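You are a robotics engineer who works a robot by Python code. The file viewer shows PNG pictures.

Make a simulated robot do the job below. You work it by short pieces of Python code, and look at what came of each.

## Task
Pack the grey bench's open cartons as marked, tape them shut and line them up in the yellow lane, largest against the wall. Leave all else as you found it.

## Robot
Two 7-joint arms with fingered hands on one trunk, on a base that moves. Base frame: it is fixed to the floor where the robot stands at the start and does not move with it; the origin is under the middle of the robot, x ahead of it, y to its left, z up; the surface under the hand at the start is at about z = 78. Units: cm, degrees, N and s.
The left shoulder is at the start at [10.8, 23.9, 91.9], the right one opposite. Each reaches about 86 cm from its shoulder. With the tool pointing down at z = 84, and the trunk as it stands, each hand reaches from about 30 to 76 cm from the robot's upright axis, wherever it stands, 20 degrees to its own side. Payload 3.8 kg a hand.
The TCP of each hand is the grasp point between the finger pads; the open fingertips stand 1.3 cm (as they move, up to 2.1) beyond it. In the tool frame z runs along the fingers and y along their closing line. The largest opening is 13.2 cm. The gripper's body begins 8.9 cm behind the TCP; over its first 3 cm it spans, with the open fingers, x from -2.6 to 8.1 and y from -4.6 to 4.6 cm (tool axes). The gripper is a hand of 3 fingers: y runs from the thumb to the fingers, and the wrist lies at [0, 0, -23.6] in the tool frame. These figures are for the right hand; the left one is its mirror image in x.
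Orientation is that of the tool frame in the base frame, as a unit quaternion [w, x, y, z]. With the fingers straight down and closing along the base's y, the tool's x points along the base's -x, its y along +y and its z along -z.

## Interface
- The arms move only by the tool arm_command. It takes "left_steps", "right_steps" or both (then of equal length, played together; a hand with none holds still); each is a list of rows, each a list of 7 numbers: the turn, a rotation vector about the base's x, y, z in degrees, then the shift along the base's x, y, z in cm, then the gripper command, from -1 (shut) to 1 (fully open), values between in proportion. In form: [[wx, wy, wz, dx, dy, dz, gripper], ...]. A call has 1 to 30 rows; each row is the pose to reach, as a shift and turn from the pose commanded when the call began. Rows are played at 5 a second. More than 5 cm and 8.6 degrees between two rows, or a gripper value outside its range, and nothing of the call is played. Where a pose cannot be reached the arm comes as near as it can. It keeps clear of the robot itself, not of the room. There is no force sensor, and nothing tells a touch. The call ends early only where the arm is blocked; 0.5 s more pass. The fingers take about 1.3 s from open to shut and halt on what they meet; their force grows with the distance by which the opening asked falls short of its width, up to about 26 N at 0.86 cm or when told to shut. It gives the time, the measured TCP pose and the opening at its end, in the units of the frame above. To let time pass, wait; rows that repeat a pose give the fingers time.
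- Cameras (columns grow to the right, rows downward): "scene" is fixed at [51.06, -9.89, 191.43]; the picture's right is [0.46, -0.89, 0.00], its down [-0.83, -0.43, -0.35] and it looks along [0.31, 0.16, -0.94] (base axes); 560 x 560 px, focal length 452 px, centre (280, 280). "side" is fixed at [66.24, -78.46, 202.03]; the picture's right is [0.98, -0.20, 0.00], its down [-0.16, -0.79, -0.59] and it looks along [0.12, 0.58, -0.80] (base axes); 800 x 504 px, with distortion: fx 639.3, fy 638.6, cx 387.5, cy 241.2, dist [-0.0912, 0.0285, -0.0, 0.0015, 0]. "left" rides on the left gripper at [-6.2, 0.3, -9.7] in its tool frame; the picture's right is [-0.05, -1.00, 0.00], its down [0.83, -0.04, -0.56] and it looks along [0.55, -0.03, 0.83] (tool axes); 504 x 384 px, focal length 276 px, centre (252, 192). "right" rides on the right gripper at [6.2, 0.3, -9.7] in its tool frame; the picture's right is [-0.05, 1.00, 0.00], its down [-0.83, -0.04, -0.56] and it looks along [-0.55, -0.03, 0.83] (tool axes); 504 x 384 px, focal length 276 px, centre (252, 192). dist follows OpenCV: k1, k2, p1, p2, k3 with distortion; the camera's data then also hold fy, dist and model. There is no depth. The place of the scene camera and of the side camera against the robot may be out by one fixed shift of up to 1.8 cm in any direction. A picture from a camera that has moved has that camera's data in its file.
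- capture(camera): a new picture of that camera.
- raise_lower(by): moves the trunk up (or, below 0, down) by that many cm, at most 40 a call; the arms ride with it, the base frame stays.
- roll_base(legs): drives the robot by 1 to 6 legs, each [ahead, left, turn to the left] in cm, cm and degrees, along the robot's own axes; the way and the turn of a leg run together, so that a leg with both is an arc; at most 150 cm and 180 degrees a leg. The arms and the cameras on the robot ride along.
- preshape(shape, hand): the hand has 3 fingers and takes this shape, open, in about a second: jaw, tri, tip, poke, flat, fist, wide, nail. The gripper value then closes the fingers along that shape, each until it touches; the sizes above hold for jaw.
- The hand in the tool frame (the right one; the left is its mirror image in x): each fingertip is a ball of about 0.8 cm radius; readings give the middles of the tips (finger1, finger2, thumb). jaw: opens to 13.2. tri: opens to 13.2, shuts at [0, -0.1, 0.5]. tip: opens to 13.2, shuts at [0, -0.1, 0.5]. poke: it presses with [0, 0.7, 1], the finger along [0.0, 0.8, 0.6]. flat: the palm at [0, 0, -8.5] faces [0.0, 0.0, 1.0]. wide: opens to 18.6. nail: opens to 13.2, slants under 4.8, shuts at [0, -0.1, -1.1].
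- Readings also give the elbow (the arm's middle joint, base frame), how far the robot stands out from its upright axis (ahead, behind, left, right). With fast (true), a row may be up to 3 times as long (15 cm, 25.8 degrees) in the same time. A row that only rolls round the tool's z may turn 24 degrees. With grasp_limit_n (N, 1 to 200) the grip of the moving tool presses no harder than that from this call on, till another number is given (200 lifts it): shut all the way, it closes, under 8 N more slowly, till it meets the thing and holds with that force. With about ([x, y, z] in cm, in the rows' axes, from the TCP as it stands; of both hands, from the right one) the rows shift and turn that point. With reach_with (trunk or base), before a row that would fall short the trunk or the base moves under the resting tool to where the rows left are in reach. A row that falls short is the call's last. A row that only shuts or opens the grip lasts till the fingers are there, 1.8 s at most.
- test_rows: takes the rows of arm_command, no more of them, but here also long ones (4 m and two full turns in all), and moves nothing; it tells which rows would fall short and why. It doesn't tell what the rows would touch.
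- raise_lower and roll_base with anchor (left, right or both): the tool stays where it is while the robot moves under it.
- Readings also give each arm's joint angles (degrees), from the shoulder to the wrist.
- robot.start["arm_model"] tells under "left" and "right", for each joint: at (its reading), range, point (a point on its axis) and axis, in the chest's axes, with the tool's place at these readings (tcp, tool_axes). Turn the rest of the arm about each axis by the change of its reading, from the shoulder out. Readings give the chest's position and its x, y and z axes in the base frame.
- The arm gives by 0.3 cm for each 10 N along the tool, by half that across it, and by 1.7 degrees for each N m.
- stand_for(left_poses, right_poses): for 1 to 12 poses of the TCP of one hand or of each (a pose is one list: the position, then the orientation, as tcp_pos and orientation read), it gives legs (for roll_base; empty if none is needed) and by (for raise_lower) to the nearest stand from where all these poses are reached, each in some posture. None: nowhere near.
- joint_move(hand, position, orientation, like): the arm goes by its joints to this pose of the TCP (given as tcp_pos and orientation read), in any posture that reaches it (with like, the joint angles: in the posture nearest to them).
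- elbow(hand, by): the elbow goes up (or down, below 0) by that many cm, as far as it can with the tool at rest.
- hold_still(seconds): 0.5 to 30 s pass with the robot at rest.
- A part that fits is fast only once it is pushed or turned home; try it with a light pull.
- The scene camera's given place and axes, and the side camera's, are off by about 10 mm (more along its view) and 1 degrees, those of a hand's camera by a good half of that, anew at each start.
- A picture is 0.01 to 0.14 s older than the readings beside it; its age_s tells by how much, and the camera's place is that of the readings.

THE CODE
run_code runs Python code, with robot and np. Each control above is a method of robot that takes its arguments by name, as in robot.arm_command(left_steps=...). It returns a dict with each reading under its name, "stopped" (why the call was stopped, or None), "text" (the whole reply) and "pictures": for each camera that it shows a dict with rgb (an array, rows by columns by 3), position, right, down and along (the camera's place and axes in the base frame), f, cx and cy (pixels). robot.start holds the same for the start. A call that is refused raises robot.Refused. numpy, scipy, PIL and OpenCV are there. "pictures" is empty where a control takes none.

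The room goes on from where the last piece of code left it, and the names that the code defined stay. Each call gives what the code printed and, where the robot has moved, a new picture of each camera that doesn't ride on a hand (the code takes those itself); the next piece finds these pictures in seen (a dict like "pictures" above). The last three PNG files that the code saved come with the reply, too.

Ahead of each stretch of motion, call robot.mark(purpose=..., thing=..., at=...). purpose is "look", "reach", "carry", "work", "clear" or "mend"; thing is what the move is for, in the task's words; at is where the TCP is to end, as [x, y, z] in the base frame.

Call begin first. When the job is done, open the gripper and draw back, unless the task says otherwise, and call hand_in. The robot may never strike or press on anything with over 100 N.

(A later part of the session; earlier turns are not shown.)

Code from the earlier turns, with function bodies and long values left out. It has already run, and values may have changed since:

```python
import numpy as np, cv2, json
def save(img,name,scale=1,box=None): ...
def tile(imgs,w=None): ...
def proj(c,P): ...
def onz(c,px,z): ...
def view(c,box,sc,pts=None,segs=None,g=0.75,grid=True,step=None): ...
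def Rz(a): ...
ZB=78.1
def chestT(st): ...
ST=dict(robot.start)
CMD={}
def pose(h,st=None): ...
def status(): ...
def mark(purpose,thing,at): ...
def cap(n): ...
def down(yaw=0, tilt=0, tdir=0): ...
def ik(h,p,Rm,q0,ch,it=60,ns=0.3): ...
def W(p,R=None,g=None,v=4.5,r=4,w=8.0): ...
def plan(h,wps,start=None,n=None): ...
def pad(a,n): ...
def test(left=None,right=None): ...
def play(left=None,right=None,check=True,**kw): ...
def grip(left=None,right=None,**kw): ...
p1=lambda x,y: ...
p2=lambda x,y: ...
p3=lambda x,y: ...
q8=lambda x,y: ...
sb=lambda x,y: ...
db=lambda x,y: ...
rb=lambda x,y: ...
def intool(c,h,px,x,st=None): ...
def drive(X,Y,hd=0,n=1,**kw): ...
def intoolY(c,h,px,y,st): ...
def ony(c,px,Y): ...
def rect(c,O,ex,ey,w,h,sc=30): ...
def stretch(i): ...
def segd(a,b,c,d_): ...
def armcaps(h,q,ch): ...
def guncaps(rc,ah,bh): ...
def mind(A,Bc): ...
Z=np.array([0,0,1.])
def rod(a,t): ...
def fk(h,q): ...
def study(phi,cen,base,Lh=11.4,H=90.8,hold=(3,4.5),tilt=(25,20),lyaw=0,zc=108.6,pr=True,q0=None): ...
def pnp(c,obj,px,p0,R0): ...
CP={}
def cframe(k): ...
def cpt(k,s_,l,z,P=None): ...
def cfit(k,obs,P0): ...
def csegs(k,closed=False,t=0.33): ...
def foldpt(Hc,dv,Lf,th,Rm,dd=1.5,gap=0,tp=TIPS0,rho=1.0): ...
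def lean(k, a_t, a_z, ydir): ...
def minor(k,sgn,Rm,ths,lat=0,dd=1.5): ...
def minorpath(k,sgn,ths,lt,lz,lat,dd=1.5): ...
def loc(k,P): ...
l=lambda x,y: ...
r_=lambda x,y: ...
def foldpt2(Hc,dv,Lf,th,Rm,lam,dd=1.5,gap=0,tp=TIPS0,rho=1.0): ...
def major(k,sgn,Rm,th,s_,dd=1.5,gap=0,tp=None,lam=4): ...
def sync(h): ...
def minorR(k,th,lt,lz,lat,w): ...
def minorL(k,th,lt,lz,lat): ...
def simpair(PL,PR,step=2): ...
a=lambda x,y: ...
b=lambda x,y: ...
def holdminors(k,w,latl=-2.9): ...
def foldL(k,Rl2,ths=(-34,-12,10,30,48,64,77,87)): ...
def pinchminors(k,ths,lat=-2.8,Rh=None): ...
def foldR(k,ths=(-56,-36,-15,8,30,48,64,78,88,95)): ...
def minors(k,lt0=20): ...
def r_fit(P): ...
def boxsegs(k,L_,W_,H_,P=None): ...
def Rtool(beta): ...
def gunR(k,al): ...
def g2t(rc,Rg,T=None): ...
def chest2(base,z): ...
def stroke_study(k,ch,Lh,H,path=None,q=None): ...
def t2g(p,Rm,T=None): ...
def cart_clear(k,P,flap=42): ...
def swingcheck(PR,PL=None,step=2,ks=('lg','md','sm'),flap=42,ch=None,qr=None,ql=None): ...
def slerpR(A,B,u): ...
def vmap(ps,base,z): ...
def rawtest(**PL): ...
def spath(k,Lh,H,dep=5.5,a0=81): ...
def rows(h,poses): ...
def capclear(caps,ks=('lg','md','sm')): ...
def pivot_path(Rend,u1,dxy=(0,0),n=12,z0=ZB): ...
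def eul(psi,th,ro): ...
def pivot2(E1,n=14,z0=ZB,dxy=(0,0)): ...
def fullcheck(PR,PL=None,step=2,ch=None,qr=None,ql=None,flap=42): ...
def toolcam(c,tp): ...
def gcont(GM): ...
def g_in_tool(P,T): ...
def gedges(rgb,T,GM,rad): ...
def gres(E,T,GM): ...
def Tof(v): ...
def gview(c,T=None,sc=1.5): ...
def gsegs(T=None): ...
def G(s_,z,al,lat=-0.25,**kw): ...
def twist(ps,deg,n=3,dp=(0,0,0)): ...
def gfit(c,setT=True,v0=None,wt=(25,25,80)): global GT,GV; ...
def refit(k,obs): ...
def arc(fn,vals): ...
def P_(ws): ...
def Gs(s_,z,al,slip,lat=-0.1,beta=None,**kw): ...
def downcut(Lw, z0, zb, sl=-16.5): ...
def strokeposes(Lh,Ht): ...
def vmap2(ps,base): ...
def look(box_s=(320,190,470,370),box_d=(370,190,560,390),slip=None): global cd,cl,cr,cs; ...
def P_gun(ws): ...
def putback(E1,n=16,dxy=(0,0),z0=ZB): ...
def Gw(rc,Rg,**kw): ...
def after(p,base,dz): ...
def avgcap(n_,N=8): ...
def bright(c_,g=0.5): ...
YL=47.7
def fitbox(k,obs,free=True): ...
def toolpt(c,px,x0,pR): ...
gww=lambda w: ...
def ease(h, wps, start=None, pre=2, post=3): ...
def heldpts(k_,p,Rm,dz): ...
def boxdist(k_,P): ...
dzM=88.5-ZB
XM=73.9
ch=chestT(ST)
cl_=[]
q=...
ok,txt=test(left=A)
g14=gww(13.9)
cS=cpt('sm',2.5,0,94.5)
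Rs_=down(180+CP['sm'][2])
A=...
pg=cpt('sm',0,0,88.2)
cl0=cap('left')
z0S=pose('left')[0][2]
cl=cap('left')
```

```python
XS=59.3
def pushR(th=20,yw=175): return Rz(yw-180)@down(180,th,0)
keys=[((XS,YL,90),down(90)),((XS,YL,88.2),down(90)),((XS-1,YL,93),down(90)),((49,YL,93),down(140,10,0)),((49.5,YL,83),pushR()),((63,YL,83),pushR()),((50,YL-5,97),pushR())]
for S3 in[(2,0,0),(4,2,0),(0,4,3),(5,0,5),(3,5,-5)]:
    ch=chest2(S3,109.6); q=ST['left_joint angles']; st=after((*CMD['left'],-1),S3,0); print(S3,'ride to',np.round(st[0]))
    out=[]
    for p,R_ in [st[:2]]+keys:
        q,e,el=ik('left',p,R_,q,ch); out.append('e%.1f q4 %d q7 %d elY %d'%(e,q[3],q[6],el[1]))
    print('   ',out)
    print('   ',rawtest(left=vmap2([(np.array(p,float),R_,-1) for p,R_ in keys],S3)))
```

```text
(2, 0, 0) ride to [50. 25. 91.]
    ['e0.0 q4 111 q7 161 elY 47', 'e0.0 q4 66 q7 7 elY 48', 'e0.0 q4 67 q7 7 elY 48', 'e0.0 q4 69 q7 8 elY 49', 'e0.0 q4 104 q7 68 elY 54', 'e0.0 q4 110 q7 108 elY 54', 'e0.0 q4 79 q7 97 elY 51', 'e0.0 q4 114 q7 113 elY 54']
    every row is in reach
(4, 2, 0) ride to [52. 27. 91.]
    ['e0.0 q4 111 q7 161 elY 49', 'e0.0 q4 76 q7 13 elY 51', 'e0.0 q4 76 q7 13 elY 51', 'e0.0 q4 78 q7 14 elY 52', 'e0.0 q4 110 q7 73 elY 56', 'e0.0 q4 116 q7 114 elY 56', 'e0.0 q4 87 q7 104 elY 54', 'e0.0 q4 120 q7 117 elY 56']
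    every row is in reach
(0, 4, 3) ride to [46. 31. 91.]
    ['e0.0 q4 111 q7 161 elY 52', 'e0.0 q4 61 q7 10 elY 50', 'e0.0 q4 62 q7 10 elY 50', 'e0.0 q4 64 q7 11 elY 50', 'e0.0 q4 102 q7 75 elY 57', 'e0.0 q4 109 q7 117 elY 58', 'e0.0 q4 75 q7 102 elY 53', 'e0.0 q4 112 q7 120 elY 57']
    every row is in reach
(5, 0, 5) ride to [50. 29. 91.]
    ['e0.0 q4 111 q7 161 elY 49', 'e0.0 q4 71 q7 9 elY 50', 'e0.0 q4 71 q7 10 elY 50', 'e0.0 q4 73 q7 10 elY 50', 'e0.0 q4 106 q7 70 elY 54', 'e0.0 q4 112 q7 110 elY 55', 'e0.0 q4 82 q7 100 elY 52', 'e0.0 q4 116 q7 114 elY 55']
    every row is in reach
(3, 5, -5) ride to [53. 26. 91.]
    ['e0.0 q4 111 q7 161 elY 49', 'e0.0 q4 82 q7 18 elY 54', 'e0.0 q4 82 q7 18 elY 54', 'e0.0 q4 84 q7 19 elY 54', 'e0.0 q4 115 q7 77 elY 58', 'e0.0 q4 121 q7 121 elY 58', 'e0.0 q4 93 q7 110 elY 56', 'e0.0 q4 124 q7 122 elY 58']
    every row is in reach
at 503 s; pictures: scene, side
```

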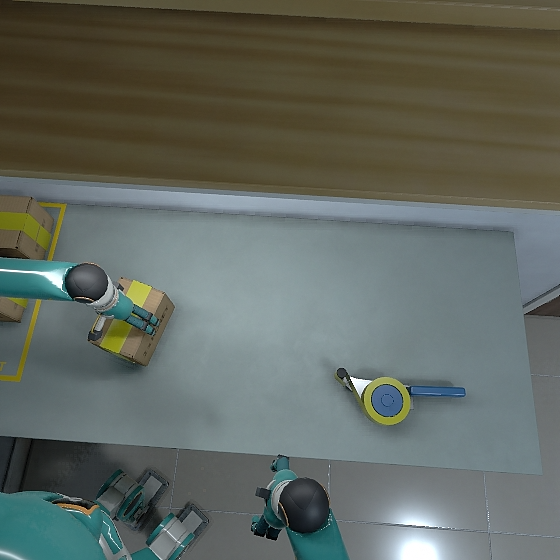

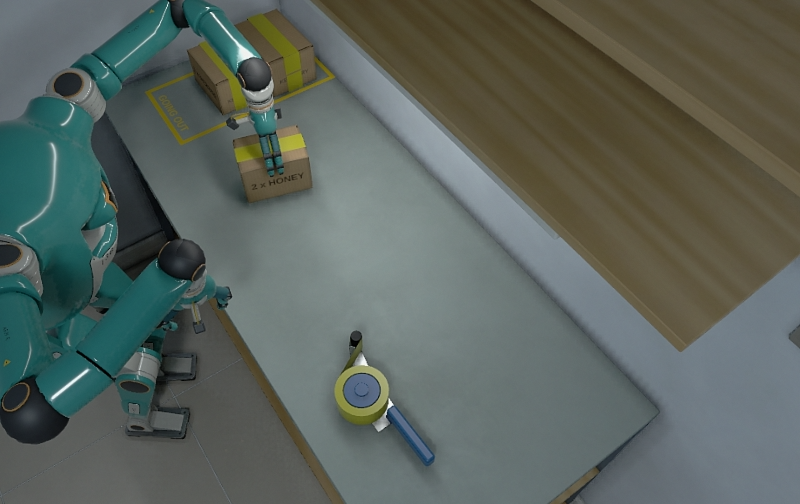

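```python
S3=(4,1,-2)
mark('carry','small carton to the lane',(XS,YL,88.1))
drive(*S3,n=2); status()
dzS=z0S-ZB
A=ease('left',[W((56.5,40,91),down(125),-1,v=3,r=6,w=8.3),W((58.3,YL-0.5,90.5),down(92),-1,v=2.5,r=1,w=8),W((XS-0.1,YL,89.2),down(90),-1,v=1.2)])
cl_=[boxdist('md',heldpts('sm',p[0],p[1],dzS)) for p in A]
print(len(A),np.round(cl_,1)); ok,txt=test(left=A); print(txt)
if ok and min(cl_)>1.7:
    play(left=A); status(); print(ST['left_fingertips'])
    cl=cap('left'); cd=cap('side'); cs=cap('scene')
    p,Rm=pose('left'); lift=p[2]-z0S
    sg=[(a+Z*lift,b+Z*lift) for a,b in boxsegs('sm',16.4,11.4,11.3,(p[0],p[1],-90))]+boxsegs('md',19.4,12.4,11.3)
    save(tile([view(cd,(130,10,330,150),5.2,segs=sg),view(cs,(0,190,90,390),3.7,segs=sg)]),'a.png')
    save(tile([view(cl,(0,0,504,384),1.8)]),'b.png')
```

```text
t 505.1 base [ 3.79  0.98 -0.8 ] chest [  7.23   0.64 109.71] bow 24.2 stopped None
left [52.32 24.63 90.76] z [ 0. -0. -1.] y [ 0.28 -0.96  0.  ] w 11.22 err [0. 0. 0.] [0. 0. 0.] 
   q [108.0, 79.3, -77.3, 110.5, -80.4, 85.3, 162.5] elb [ 33.48  48.1  116.46]
right [ 42.22 -23.34  97.04] z [-0.16  0.17 -0.97] y [-0.93 -0.37  0.09] w 7.89 err [0. 0. 0.] [0. 0. 0.] 
   q [103.3, 88.7, -62.3, 119.9, -61.5, 91.2, 35.6] elb [ 27.32 -50.41 117.  ]
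19 [10.3  9.6  8.2  7.   5.9  5.   4.2  3.6  3.1  2.7  2.4  2.3  2.4  2.6  3.   3.4  3.2  3.1  3. ]
every row is in reach
t 509.8 base [ 3.83  0.95 -0.8 ] chest [  7.33   0.67 110.01] bow 24.0 stopped None
left [59.2  47.77 89.07] z [-0.  0. -1.] y [-1. -0.  0.] w 11.21 err [-0.    0.07 -0.13] [0.1  0.06 0.01] 
   q [95.2, 87.1, -72.7, 76.2, -80.6, 85.9, 12.8] elb [ 29.55  51.63 114.75]
right [ 42.41 -23.17  97.03] z [-0.16  0.17 -0.97] y [-0.93 -0.37  0.09] w 7.89 err [ 0.18  0.17 -0.01] [ 0.01 -0.01  0.1 ] 
   q [102.8, 88.5, -62.6, 119.9, -61.9, 90.8, 35.4] elb [ 27.19 -50.39 117.25]
[[-1.15, 6.41, 0.49], [1.12, 6.42, 0.62], [0.06, -6.47, 0.53]]
at 510 s; pictures: scene, side, a.png, b.png
```

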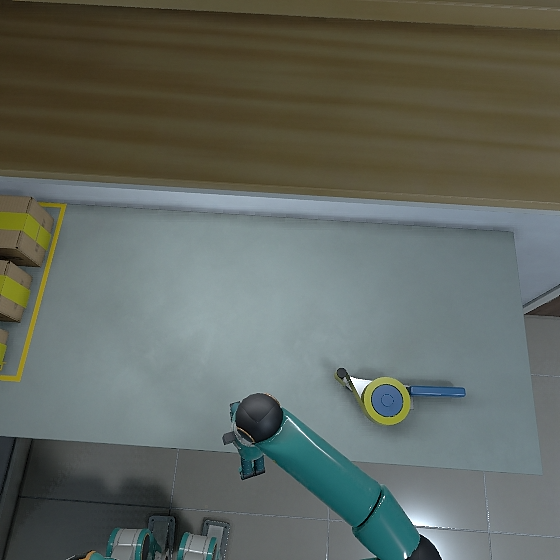

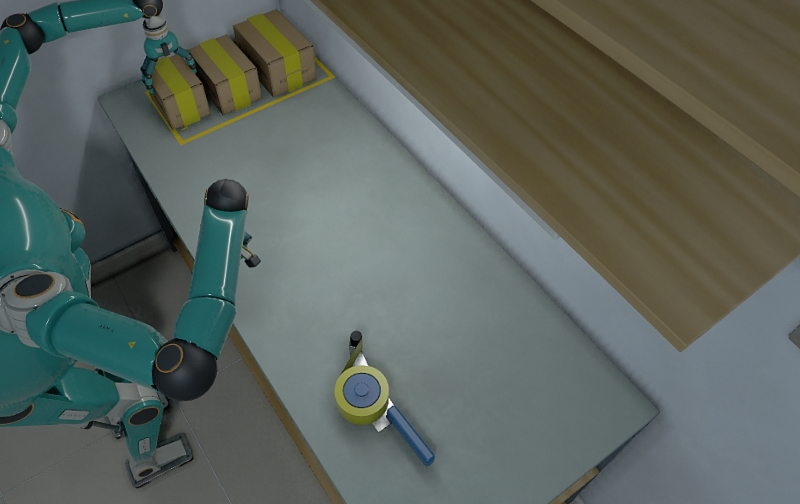

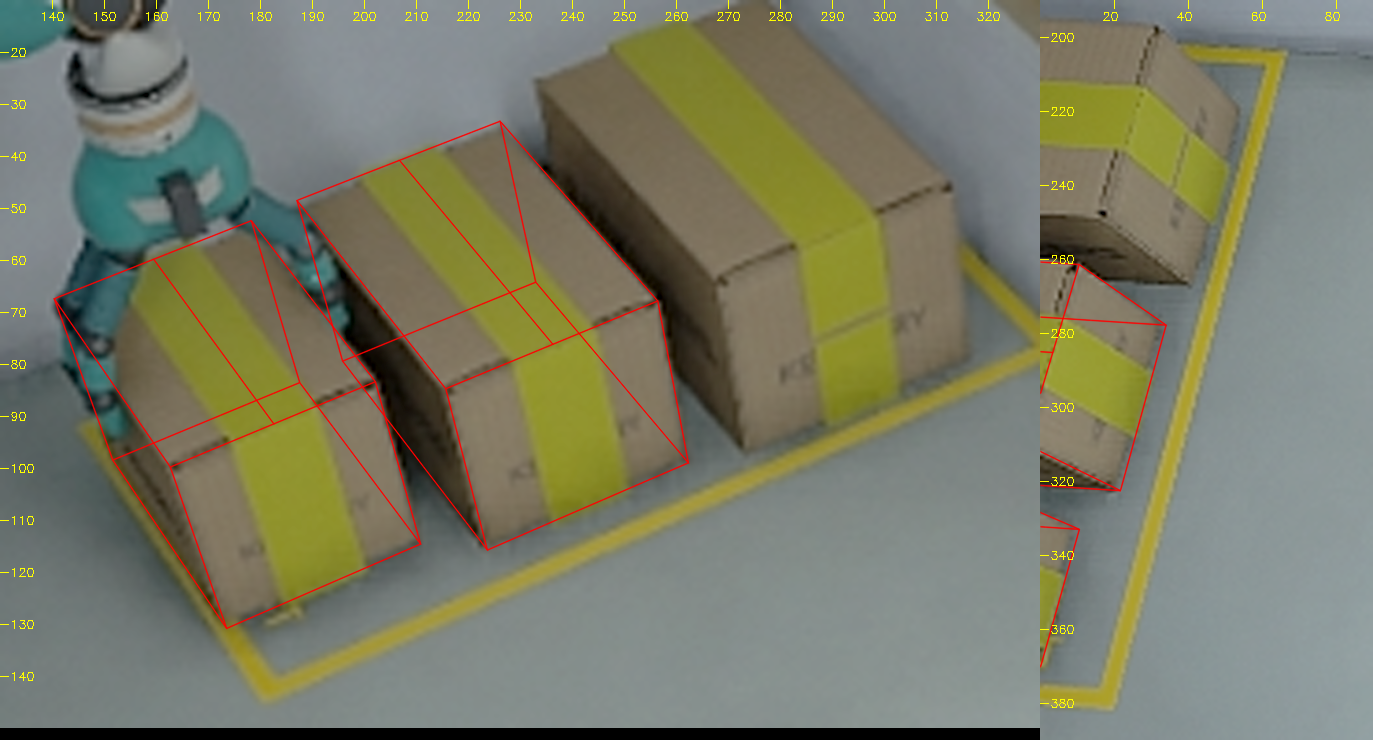

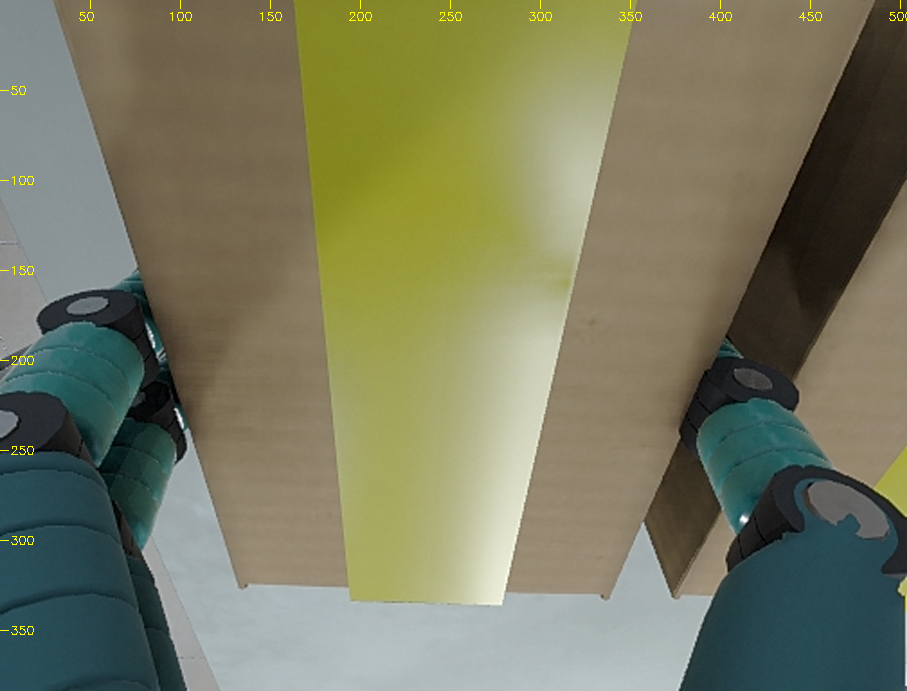

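```python
play(left=plan('left',[W((XS-0.1,YL,88.05),down(90),-1,v=0.5)])); status()
g13=gww(12.9)
mark('clear','small carton',(XS,YL,92.5))
grip(left=g13); print(ST['left_fingertips'])
CP['sm']=np.array([59.25,47.8,-90.])
Rp=pushR(20,175); ZP=82.8
A=ease('left',[W((XS-0.2,YL,92.3),down(90),g13,v=1.5,r=1.2),W((51,YL,92.8),Rz(-20)@down(180,14,20),gww(11.5),v=3,r=3,w=8.3),W((50.0,YL,ZP),Rp,gww(11),v=2.4,w=6)])
def fingers(p,Rm,g):
    h=(g+1)/2*18.6/2+0.8
    return p+np.array([[x,s*(h+dy),z] for x,s in((1.2,1),(-1.2,1),(0,-1)) for dy,z in((0,0.5),(0.1,-1.8),(-0.9,-4.8))])@Rm.T
cl_=[min(boxdist('sm',fingers(*p)),boxdist('md',fingers(*p)))-0.85 for p in A]; print(len(A),np.round(cl_,1))
ok,txt=test(left=A); print(txt)
if ok and min(cl_)>0.5:
    mark('reach','row of cartons',A[-1][0])
    play(left=A); status(); print(ST['left_fingertips'])
    p,Rm=pose('left'); print('tips',np.round(p+np.array(ST['left_fingertips'])@Rm.T,2))
    cl=cap('left'); cd=cap('side'); cs=cap('scene')
    sg=boxsegs('sm',16.4,11.4,11.3)+boxsegs('md',19.4,12.4,11.3)+boxsegs('lg',22.4,14.4,12.3)
    save(tile([view(cd,(110,0,345,150),4.6,segs=sg),view(cs,(0,190,90,390),3.5,segs=sg)]),'a.png')
    save(tile([view(cl,(0,0,504,384),1.8,segs=sg[:13])]),'b.png')
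```

```text
t 510.9 base [ 3.83  0.95 -0.8 ] chest [  7.31   0.66 110.02] bow 24.0 stopped None
left [59.26 47.76 88.14] z [ 0.  0. -1.] y [-1. -0. -0.] w 11.2 err [0.06 0.06 0.09] [ 0.16 -0.03  0.01] 
   q [94.2, 86.6, -72.9, 76.0, -80.8, 84.6, 12.7] elb [ 29.75  51.29 114.03]
right [ 42.4  -23.19  97.04] z [-0.16  0.17 -0.97] y [-0.93 -0.37  0.09] w 7.89 err [0.18 0.15 0.  ] [ 0.01 -0.01  0.1 ] 
   q [102.8, 88.5, -62.6, 119.9, -61.9, 90.8, 35.4] elb [ 27.36 -50.34 117.38]
[[-1.12, 7.24, 0.46], [1.18, 7.22, 0.51], [0.03, -7.51, 0.44]]
22 [0.6 0.6 0.6 1.  1.4 1.6 1.8 2.  2.1 2.2 2.3 2.4 2.3 1.9 1.3 0.6 0.1 0.6 1.1 1.6 1.8 1.9]
every row is in reach
at 512 s; pictures: scene, side
```

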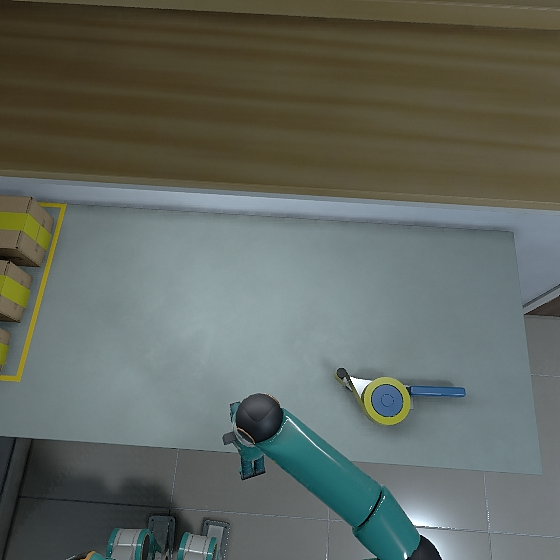

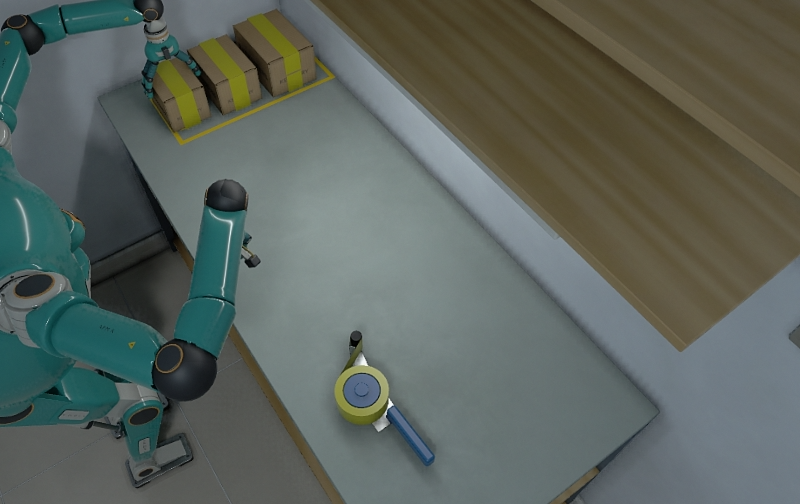

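```python
A=ease('left',[W((XS-0.2,YL,92.3),down(90),g13,v=1.5,r=1.2),W((49.6,YL,92.8),Rz(-14)@down(180,15,14),gww(11.5),v=3,r=2.5,w=8.3),W((50.0,YL,ZP),Rp,gww(11),v=2.4,w=6)])
cl_=[min(boxdist('sm',fingers(*p)),boxdist('md',fingers(*p)))-0.85 for p in A]; print(len(A),np.round(cl_,1))
ok,txt=test(left=A); print(txt)
if ok and min(cl_)>0.5:
    mark('reach','row of cartons',A[-1][0])
    play(left=A); status(); print(ST['left_fingertips'])
    p,Rm=pose('left'); print('tips',np.round(p+np.array(ST['left_fingertips'])@Rm.T,2))
    cl=cap('left'); cd=cap('side'); cs=cap('scene')
    sg=boxsegs('sm',16.4,11.4,11.3)+boxsegs('md',19.4,12.4,11.3)+boxsegs('lg',22.4,14.4,12.3)
    save(tile([view(cd,(110,0,345,150),4.6,segs=sg),view(cs,(0,190,90,390),3.5,segs=sg)]),'a.png')
    save(tile([view(cl,(0,0,504,384),1.8,segs=sg[:13])]),'b.png')
```

```text
22 [0.6 0.6 0.6 1.1 1.5 1.7 1.9 2.  2.1 2.2 2.3 2.3 2.4 2.2 1.9 1.8 1.6 1.6 1.8 1.9 1.9 1.9]
every row is in reach
t 516.9 base [ 3.83  0.95 -0.8 ] chest [  7.44   0.76 109.71] bow 24.3 stopped None
left [50.19 47.74 82.65] z [ 0.34 -0.03 -0.94] y [-0.09 -1.   -0.  ] w 11.1 err [ 0.19  0.04 -0.15] [ 0.18  0.12 -0.02] 
   q [83.8, 113.2, -83.7, 114.5, -89.4, 42.6, 111.3] elb [ 16.47  55.12 118.53]
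right [ 42.39 -23.19  97.04] z [-0.16  0.17 -0.97] y [-0.93 -0.37  0.09] w 7.89 err [0.16 0.15 0.  ] [ 0.01 -0.01  0.1 ] 
   q [103.4, 88.7, -62.2, 119.9, -61.5, 91.2, 35.6] elb [ 27.59 -50.37 117.2 ]
[[-1.21, 6.28, 0.49], [1.19, 6.45, 0.49], [-0.03, -6.56, 0.39]]
tips [[48.67 41.58 81.76]
 [50.91 41.21 82.57]
 [50.87 54.27 82.29]]
at 517 s; pictures: scene, side, a.png, b.png
```

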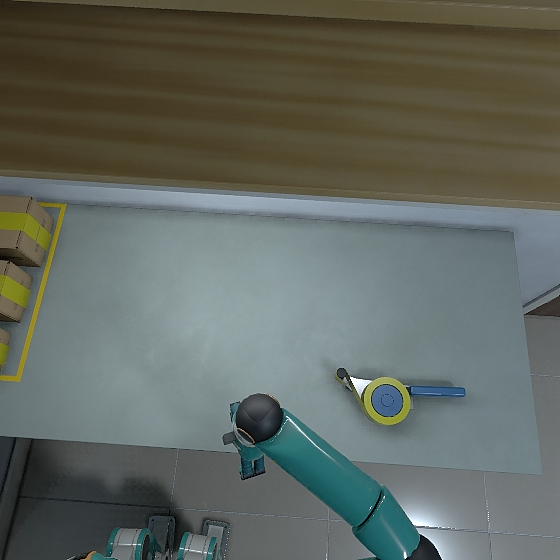

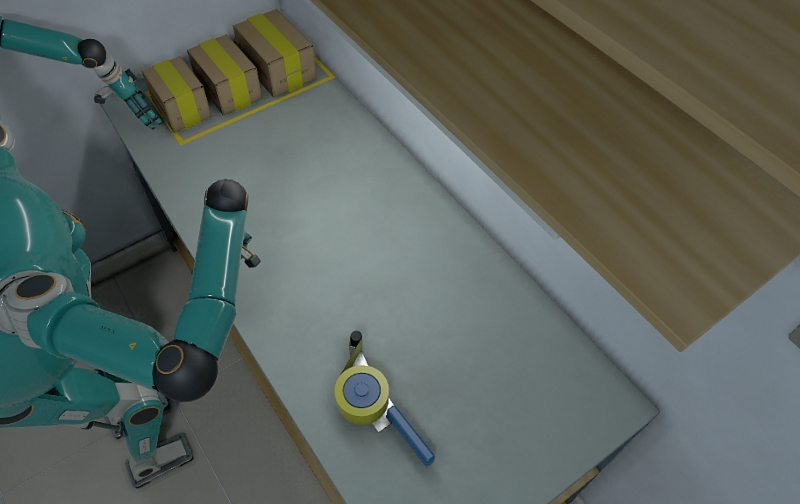

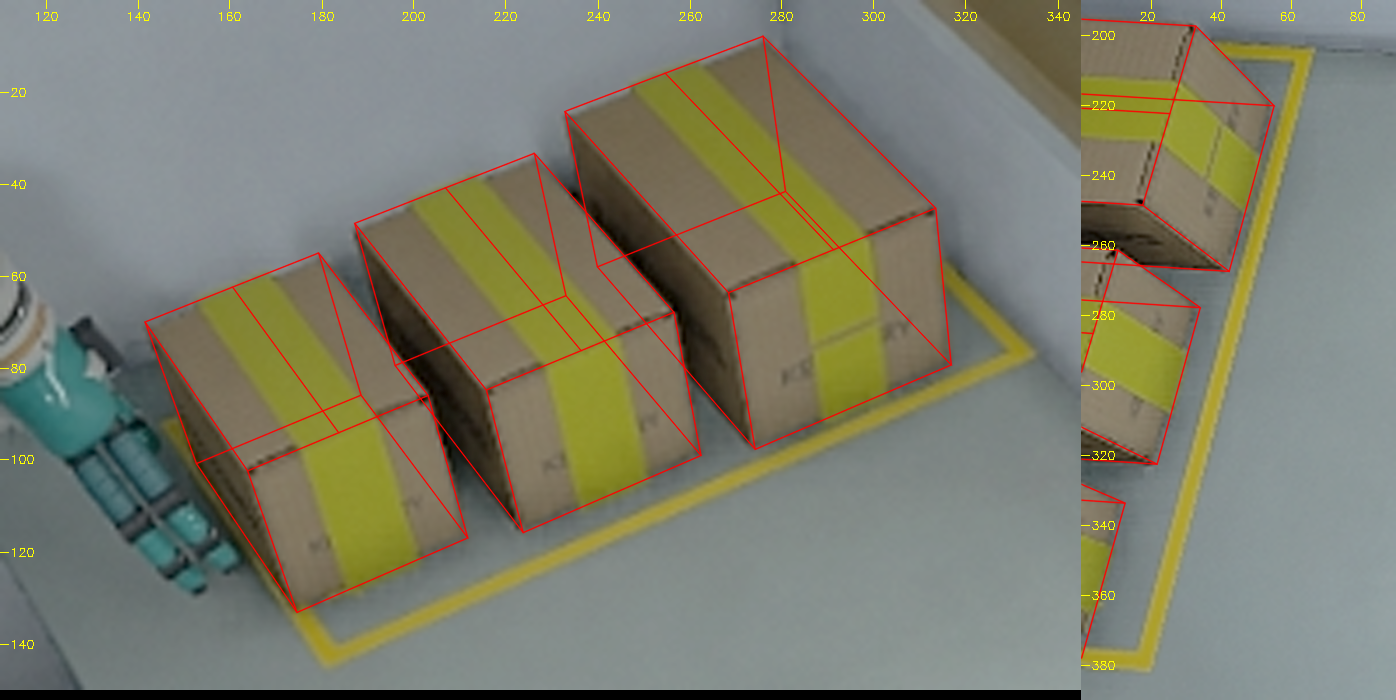

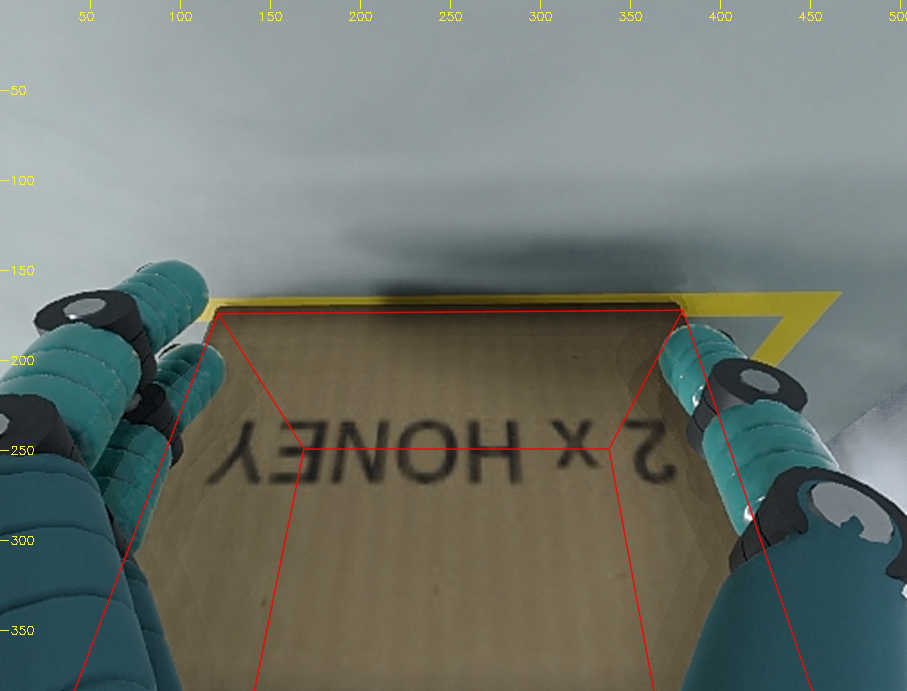

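```python
A=ease('left',[W((62.0,YL,ZP),Rp,gww(11),v=0.8)])
print(len(A))
mark('work','push the row of cartons against the wall',(63.2,YL,ZP))
play(left=A); status(); print(ST['left_fingertips'])
p,Rm=pose('left'); print('tips',np.round(p+np.array(ST['left_fingertips'])@Rm.T,2))
cl=cap('left'); cd=avgcap('side',4); cs=avgcap('scene',4)
save(tile([view(cd,(160,0,345,140),5.6),view(cs,(0,180,90,360),4.3)]),'a.png')
save(tile([view(cl,(0,0,504,384),1.8)]),'b.png')
```

```text
18
t 520.9 base [ 3.83  0.95 -0.8 ] chest [  7.41   0.76 109.41] bow 24.5 stopped None
left [62.1  47.61 82.86] z [ 0.34 -0.02 -0.94] y [-0.09 -1.   -0.01] w 10.92 err [ 0.1  -0.09  0.06] [ 0.32  0.22 -0.01] 
   q [92.3, 94.3, -83.9, 89.4, -84.0, 51.5, 103.6] elb [ 25.82  53.56 114.35]
right [ 42.36 -23.19  97.05] z [-0.16  0.17 -0.97] y [-0.93 -0.37  0.09] w 7.89 err [0.14 0.15 0.01] [ 0.01 -0.01  0.1 ] 
   q [103.7, 88.9, -62.0, 119.9, -61.3, 91.5, 35.7] elb [ 27.35 -50.26 116.83]
[[-1.21, 6.28, 0.49], [1.24, 6.32, 0.54], [-0.03, -6.56, 0.39]]
tips [[60.58 41.45 81.96]
 [62.89 41.2  82.74]
 [62.77 54.14 82.52]]
at 521 s; pictures: scene, side, a.png, b.png
```

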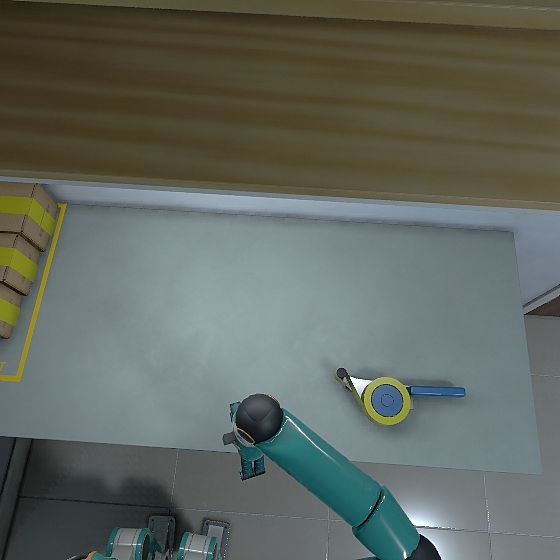

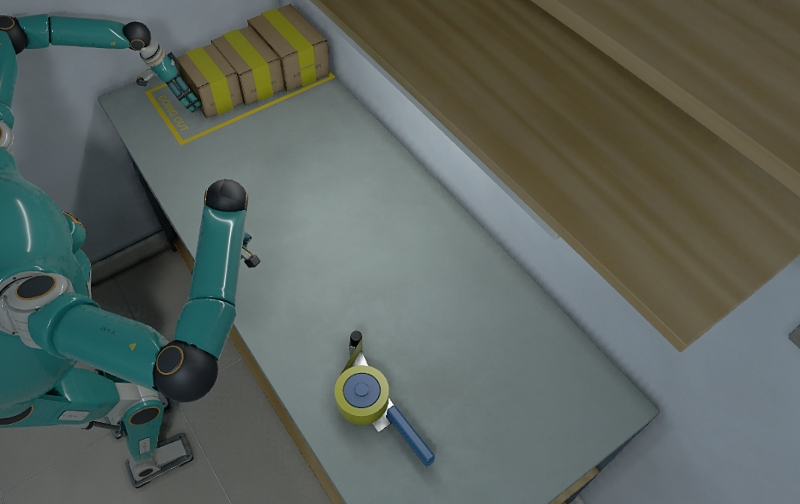

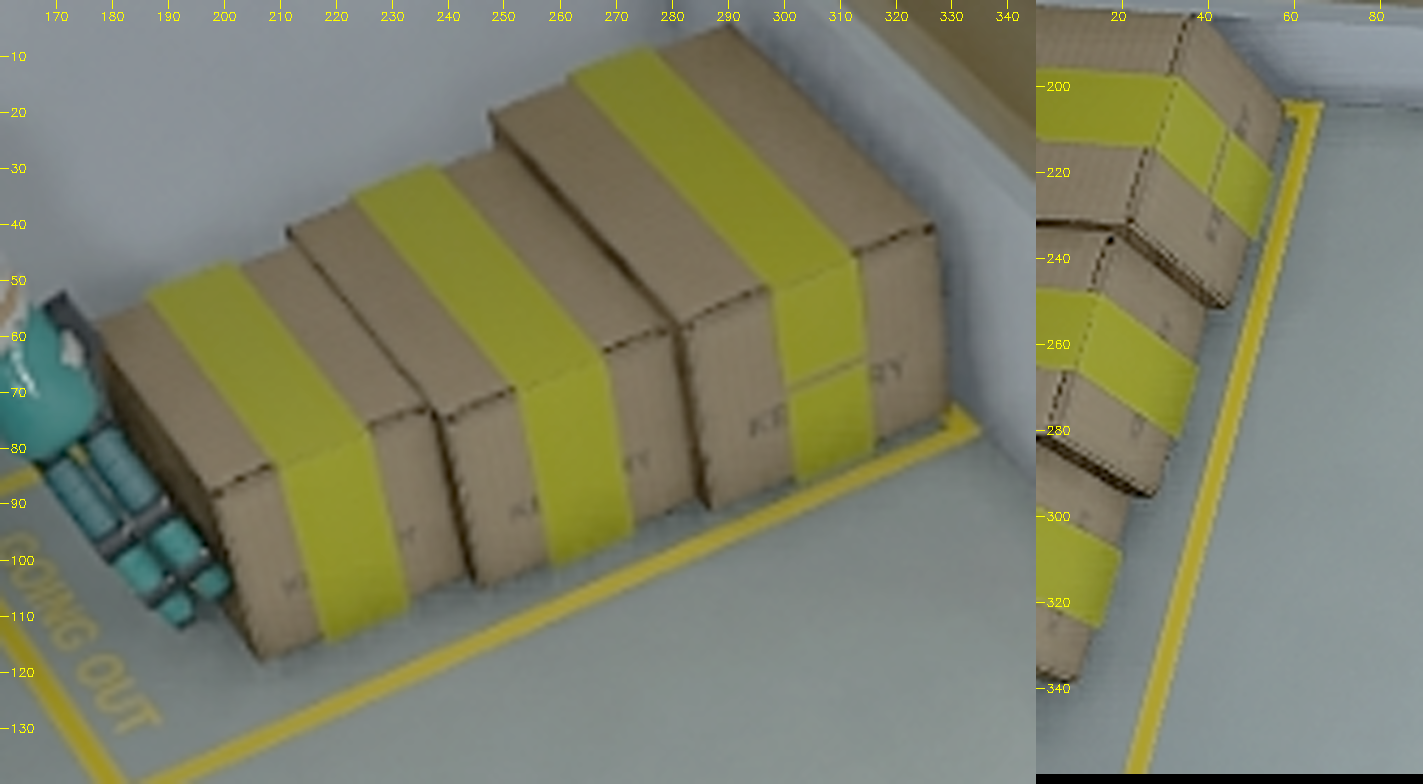

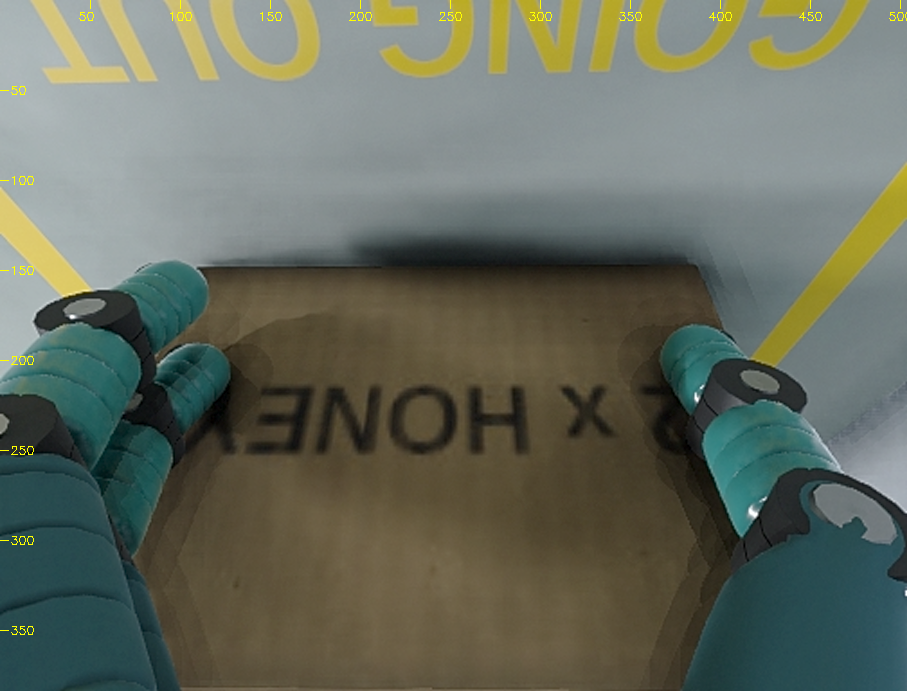

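```python
sg=[((x,20,ZB),(x,40,ZB)) for x in (102,103,104)]
sg=[(np.array(a,float),np.array(b,float)) for a,b in sg]
save(tile([view(cd,(310,55,355,100),15),view(cs,(40,185,85,230),15)]),'a.png')
save(tile([view(cd,(310,55,355,100),15,segs=sg),view(cs,(40,185,85,230),15,segs=sg)]),'b.png')
for nm,c_,px,z in(('lg back bottom side',cd,(329.5,73),ZB),('lg back bottom scene',cs,(57.5,204.5),ZB),('lg front bottom',cd,(286.7,91),ZB),('lg front bottom scene',cs,(44.5,251.5),ZB),('md front',cd,(245.5,105),ZB),('sm front',cd,(206.7,118),ZB),('lg back top',cd,(327,40.5),ZB+12.2)):
    print(nm,np.round(onz(c_,px,z),2))
```

```text
lg back bottom side [102.55  36.9   78.1 ]
lg back bottom scene [102.87  37.1   78.1 ]
lg front bottom [87.94 37.04 78.1 ]
lg front bottom scene [88.17 37.15 78.1 ]
md front [75.18 38.5  78.1 ]
sm front [63.6  39.96 78.1 ]
lg back top [102.28  36.36  90.3 ]
at 521 s; pictures: a.png, b.png
```

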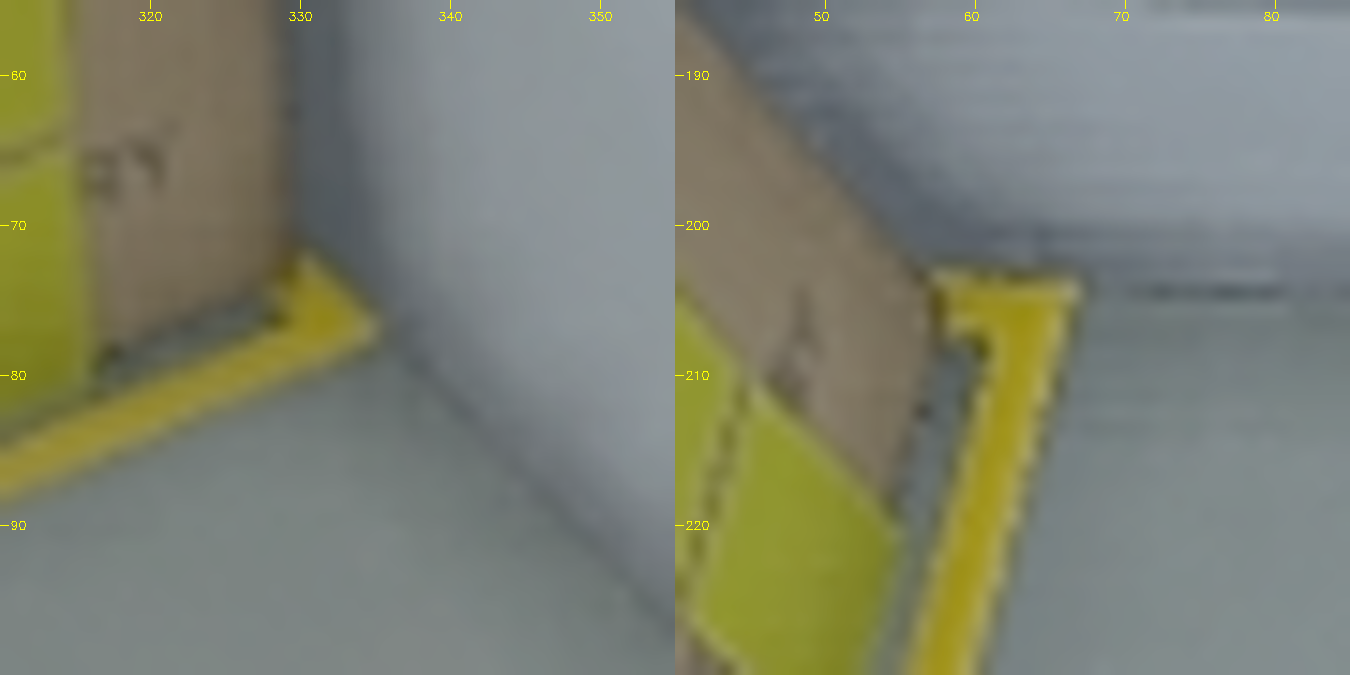

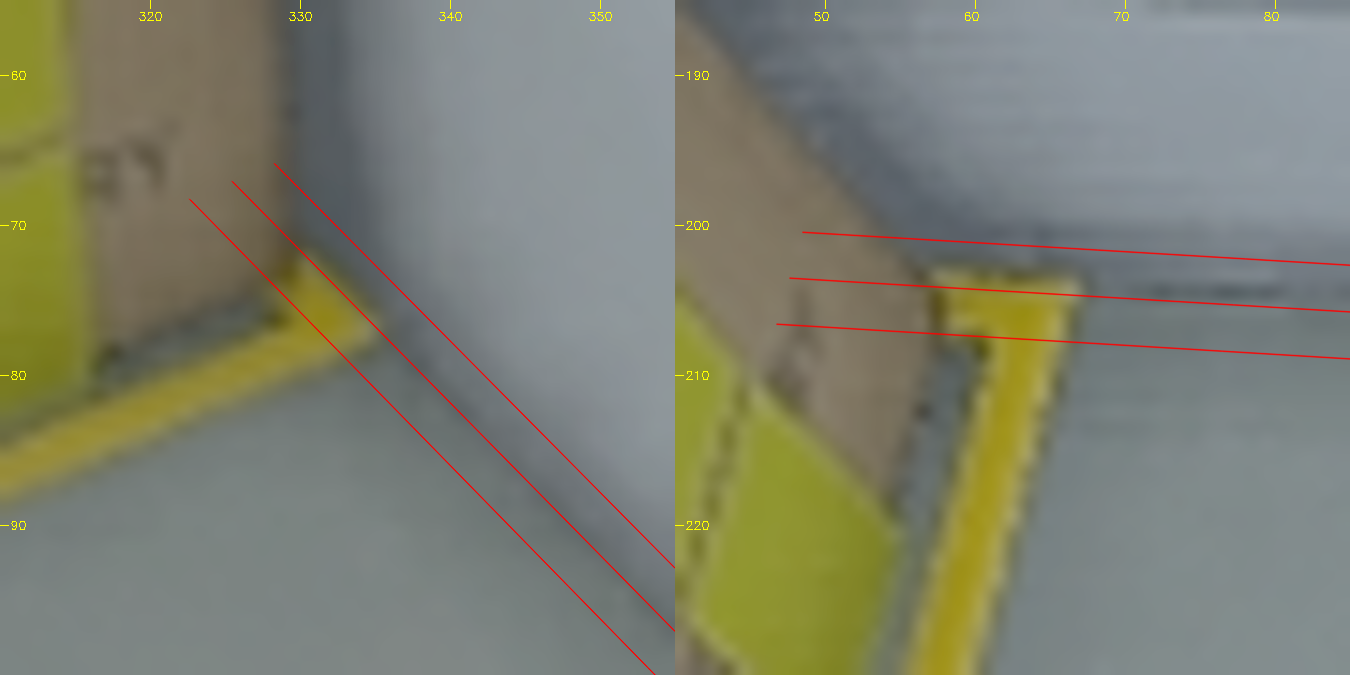

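```python
cd_a,cs_a=cd,cs
play(left=plan('left',[W((62.65,YL,ZP),Rp,gww(11),v=0.2)])); status(); print(ST['left_fingertips'])
p,Rm=pose('left'); print('tips',np.round(p+np.array(ST['left_fingertips'])@Rm.T,2))
cd=avgcap('side',4); cs=avgcap('scene',4)
def shiftX(c0,c1,P,r=7):
    u,v=np.ravel(proj(c0,np.array(P,float)))[:2]; d=np.ravel(proj(c0,np.array(P,float)+[1,0,0]))[:2]-[u,v]
    g=lambda c:cv2.cvtColor(c['rgb'],cv2.COLOR_RGB2LAB).astype(np.float32)
    a,b=g(c0),g(c1); best=[]
    pa=np.stack([cv2.getRectSubPix(a[...,i].copy(),(2*r+1,2*r+1),(u,v)) for i in range(3)]); pa-=pa.mean((1,2),keepdims=True)
    for s in np.arange(-0.5,1.5,0.05):
        pb=np.stack([cv2.getRectSubPix(b[...,i].copy(),(2*r+1,2*r+1),(u+d[0]*s,v+d[1]*s)) for i in range(3)]); pb-=pb.mean((1,2),keepdims=True); best.append((((pa-pb)**2).mean(),s))
    return round(float(min(best)[1]),2)
import cv2
PT={'lg -Y':(92.8,39,90.5),'lg +Y':(92.8,56,90.5),'md':(79,41,89.5),'sm':(67,42,89.5)}
print({n:shiftX(cd_a,cd,P) for n,P in PT.items()})
save(tile([view(cd,(310,55,355,100),15),view(cs,(40,185,85,230),15)]),'a.png')
```

```text
t 522.4 base [ 3.83  0.95 -0.8 ] chest [  7.39   0.76 109.41] bow 24.5 stopped None
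left [62.61 47.67 82.82] z [ 0.34 -0.03 -0.94] y [-0.09 -1.   -0.  ] w 11.01 err [-0.04 -0.03  0.02] [ 0.18  0.12 -0.02] 
   q [92.3, 93.4, -83.6, 87.7, -83.5, 51.7, 102.6] elb [ 26.47  53.24 113.95]
right [ 42.35 -23.18  97.05] z [-0.16  0.17 -0.97] y [-0.93 -0.37  0.09] w 7.89 err [0.12 0.15 0.01] [ 0.01 -0.01  0.1 ] 
   q [103.7, 88.9, -62.0, 119.9, -61.3, 91.5, 35.7] elb [ 27.35 -50.26 116.83]
[[-1.21, 6.28, 0.49], [1.28, 6.44, 0.46], [0.06, -6.31, 0.43]]
tips [[61.1  41.51 81.93]
 [63.4  41.14 82.8 ]
 [63.37 53.94 82.45]]
{'lg -Y': 0.55, 'lg +Y': 0.6, 'md': 0.55, 'sm': 0.6}
at 522 s; pictures: scene, side, a.png
```

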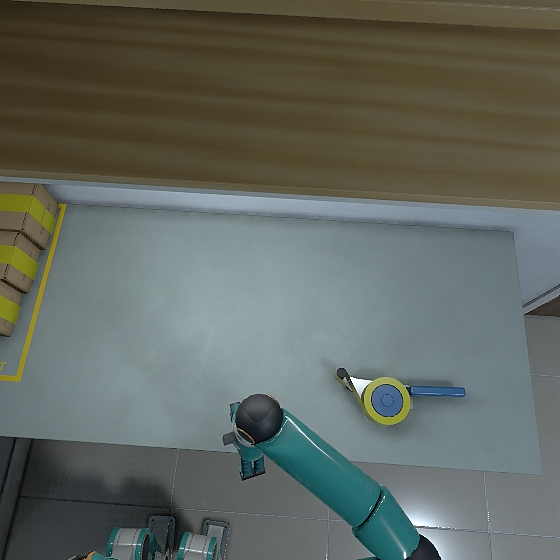

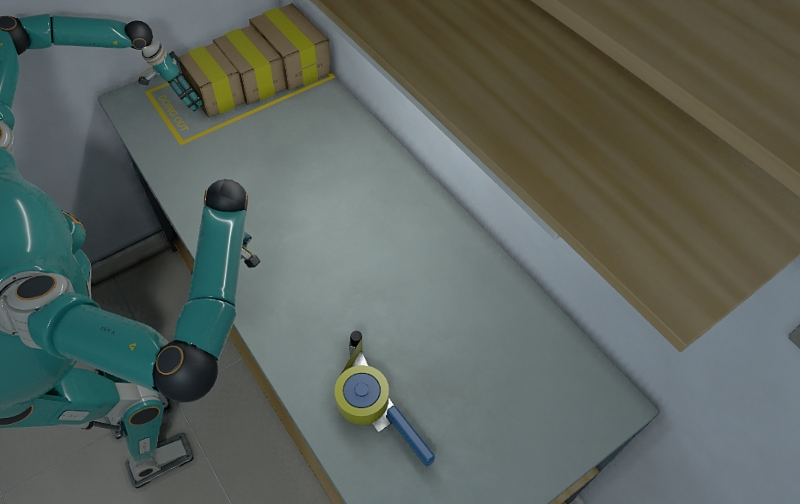

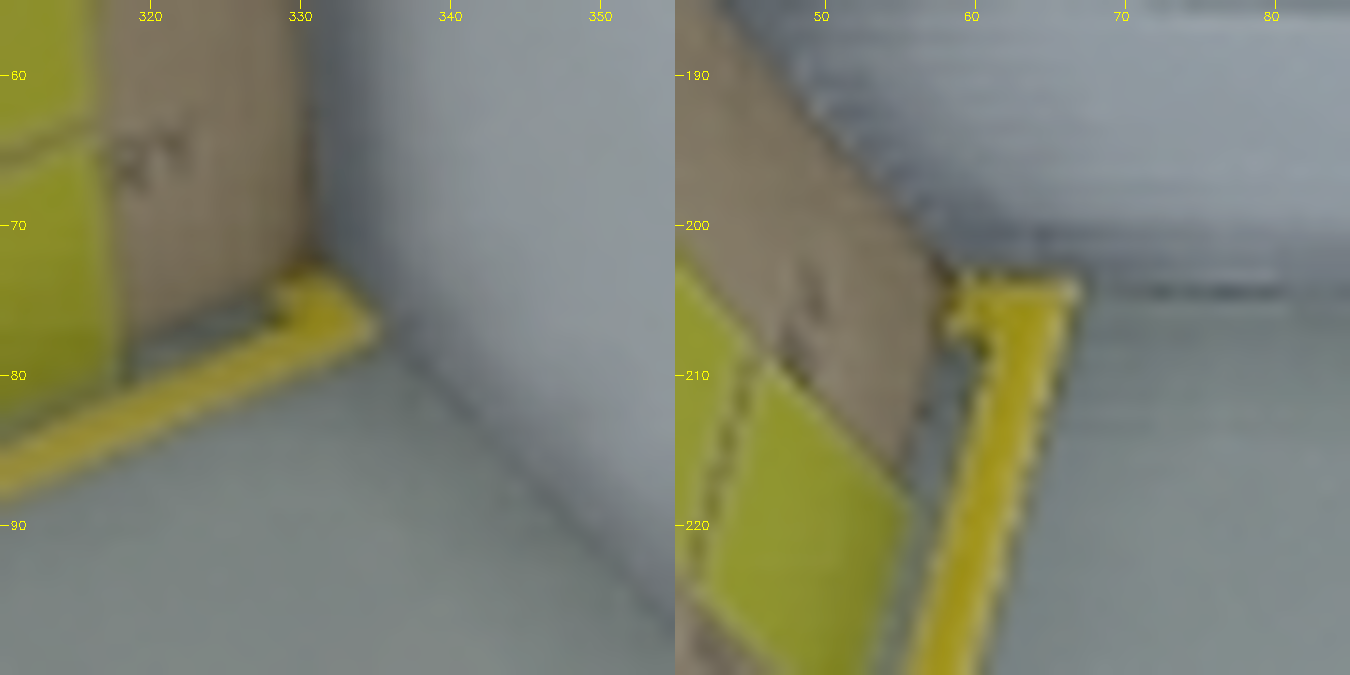

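```python
cd_a,cs_a=cd,cs
play(left=plan('left',[W((62.97,YL,ZP),Rp,gww(11),v=0.2)])); status()
cd=avgcap('side',4); cs=avgcap('scene',4)
print({n:shiftX(cd_a,cd,np.array(P)+[0.55,0,0]) for n,P in PT.items()})
save(tile([view(cd,(310,55,355,100),15),view(cs,(40,185,85,230),15)]),'a.png')
```

```text
t 523.4 base [ 3.83  0.95 -0.8 ] chest [  7.4    0.76 109.41] bow 24.5 stopped None
left [63.05 47.63 82.79] z [ 0.34 -0.03 -0.94] y [-0.09 -1.   -0.  ] w 11.12 err [ 0.08 -0.07 -0.01] [ 0.18  0.12 -0.02] 
   q [92.5, 92.8, -83.5, 86.9, -83.3, 52.0, 102.3] elb [ 26.82  53.09 114.22]
right [ 42.36 -23.18  97.05] z [-0.16  0.17 -0.97] y [-0.93 -0.37  0.09] w 7.89 err [0.13 0.16 0.01] [ 0.01 -0.01  0.1 ] 
   q [103.7, 88.9, -62.0, 119.9, -61.3, 91.5, 35.7] elb [ 27.35 -50.26 116.83]
{'lg -Y': 0.4, 'lg +Y': 0.4, 'md': 0.35, 'sm': 0.4}
at 523 s; pictures: scene, side, a.png
```

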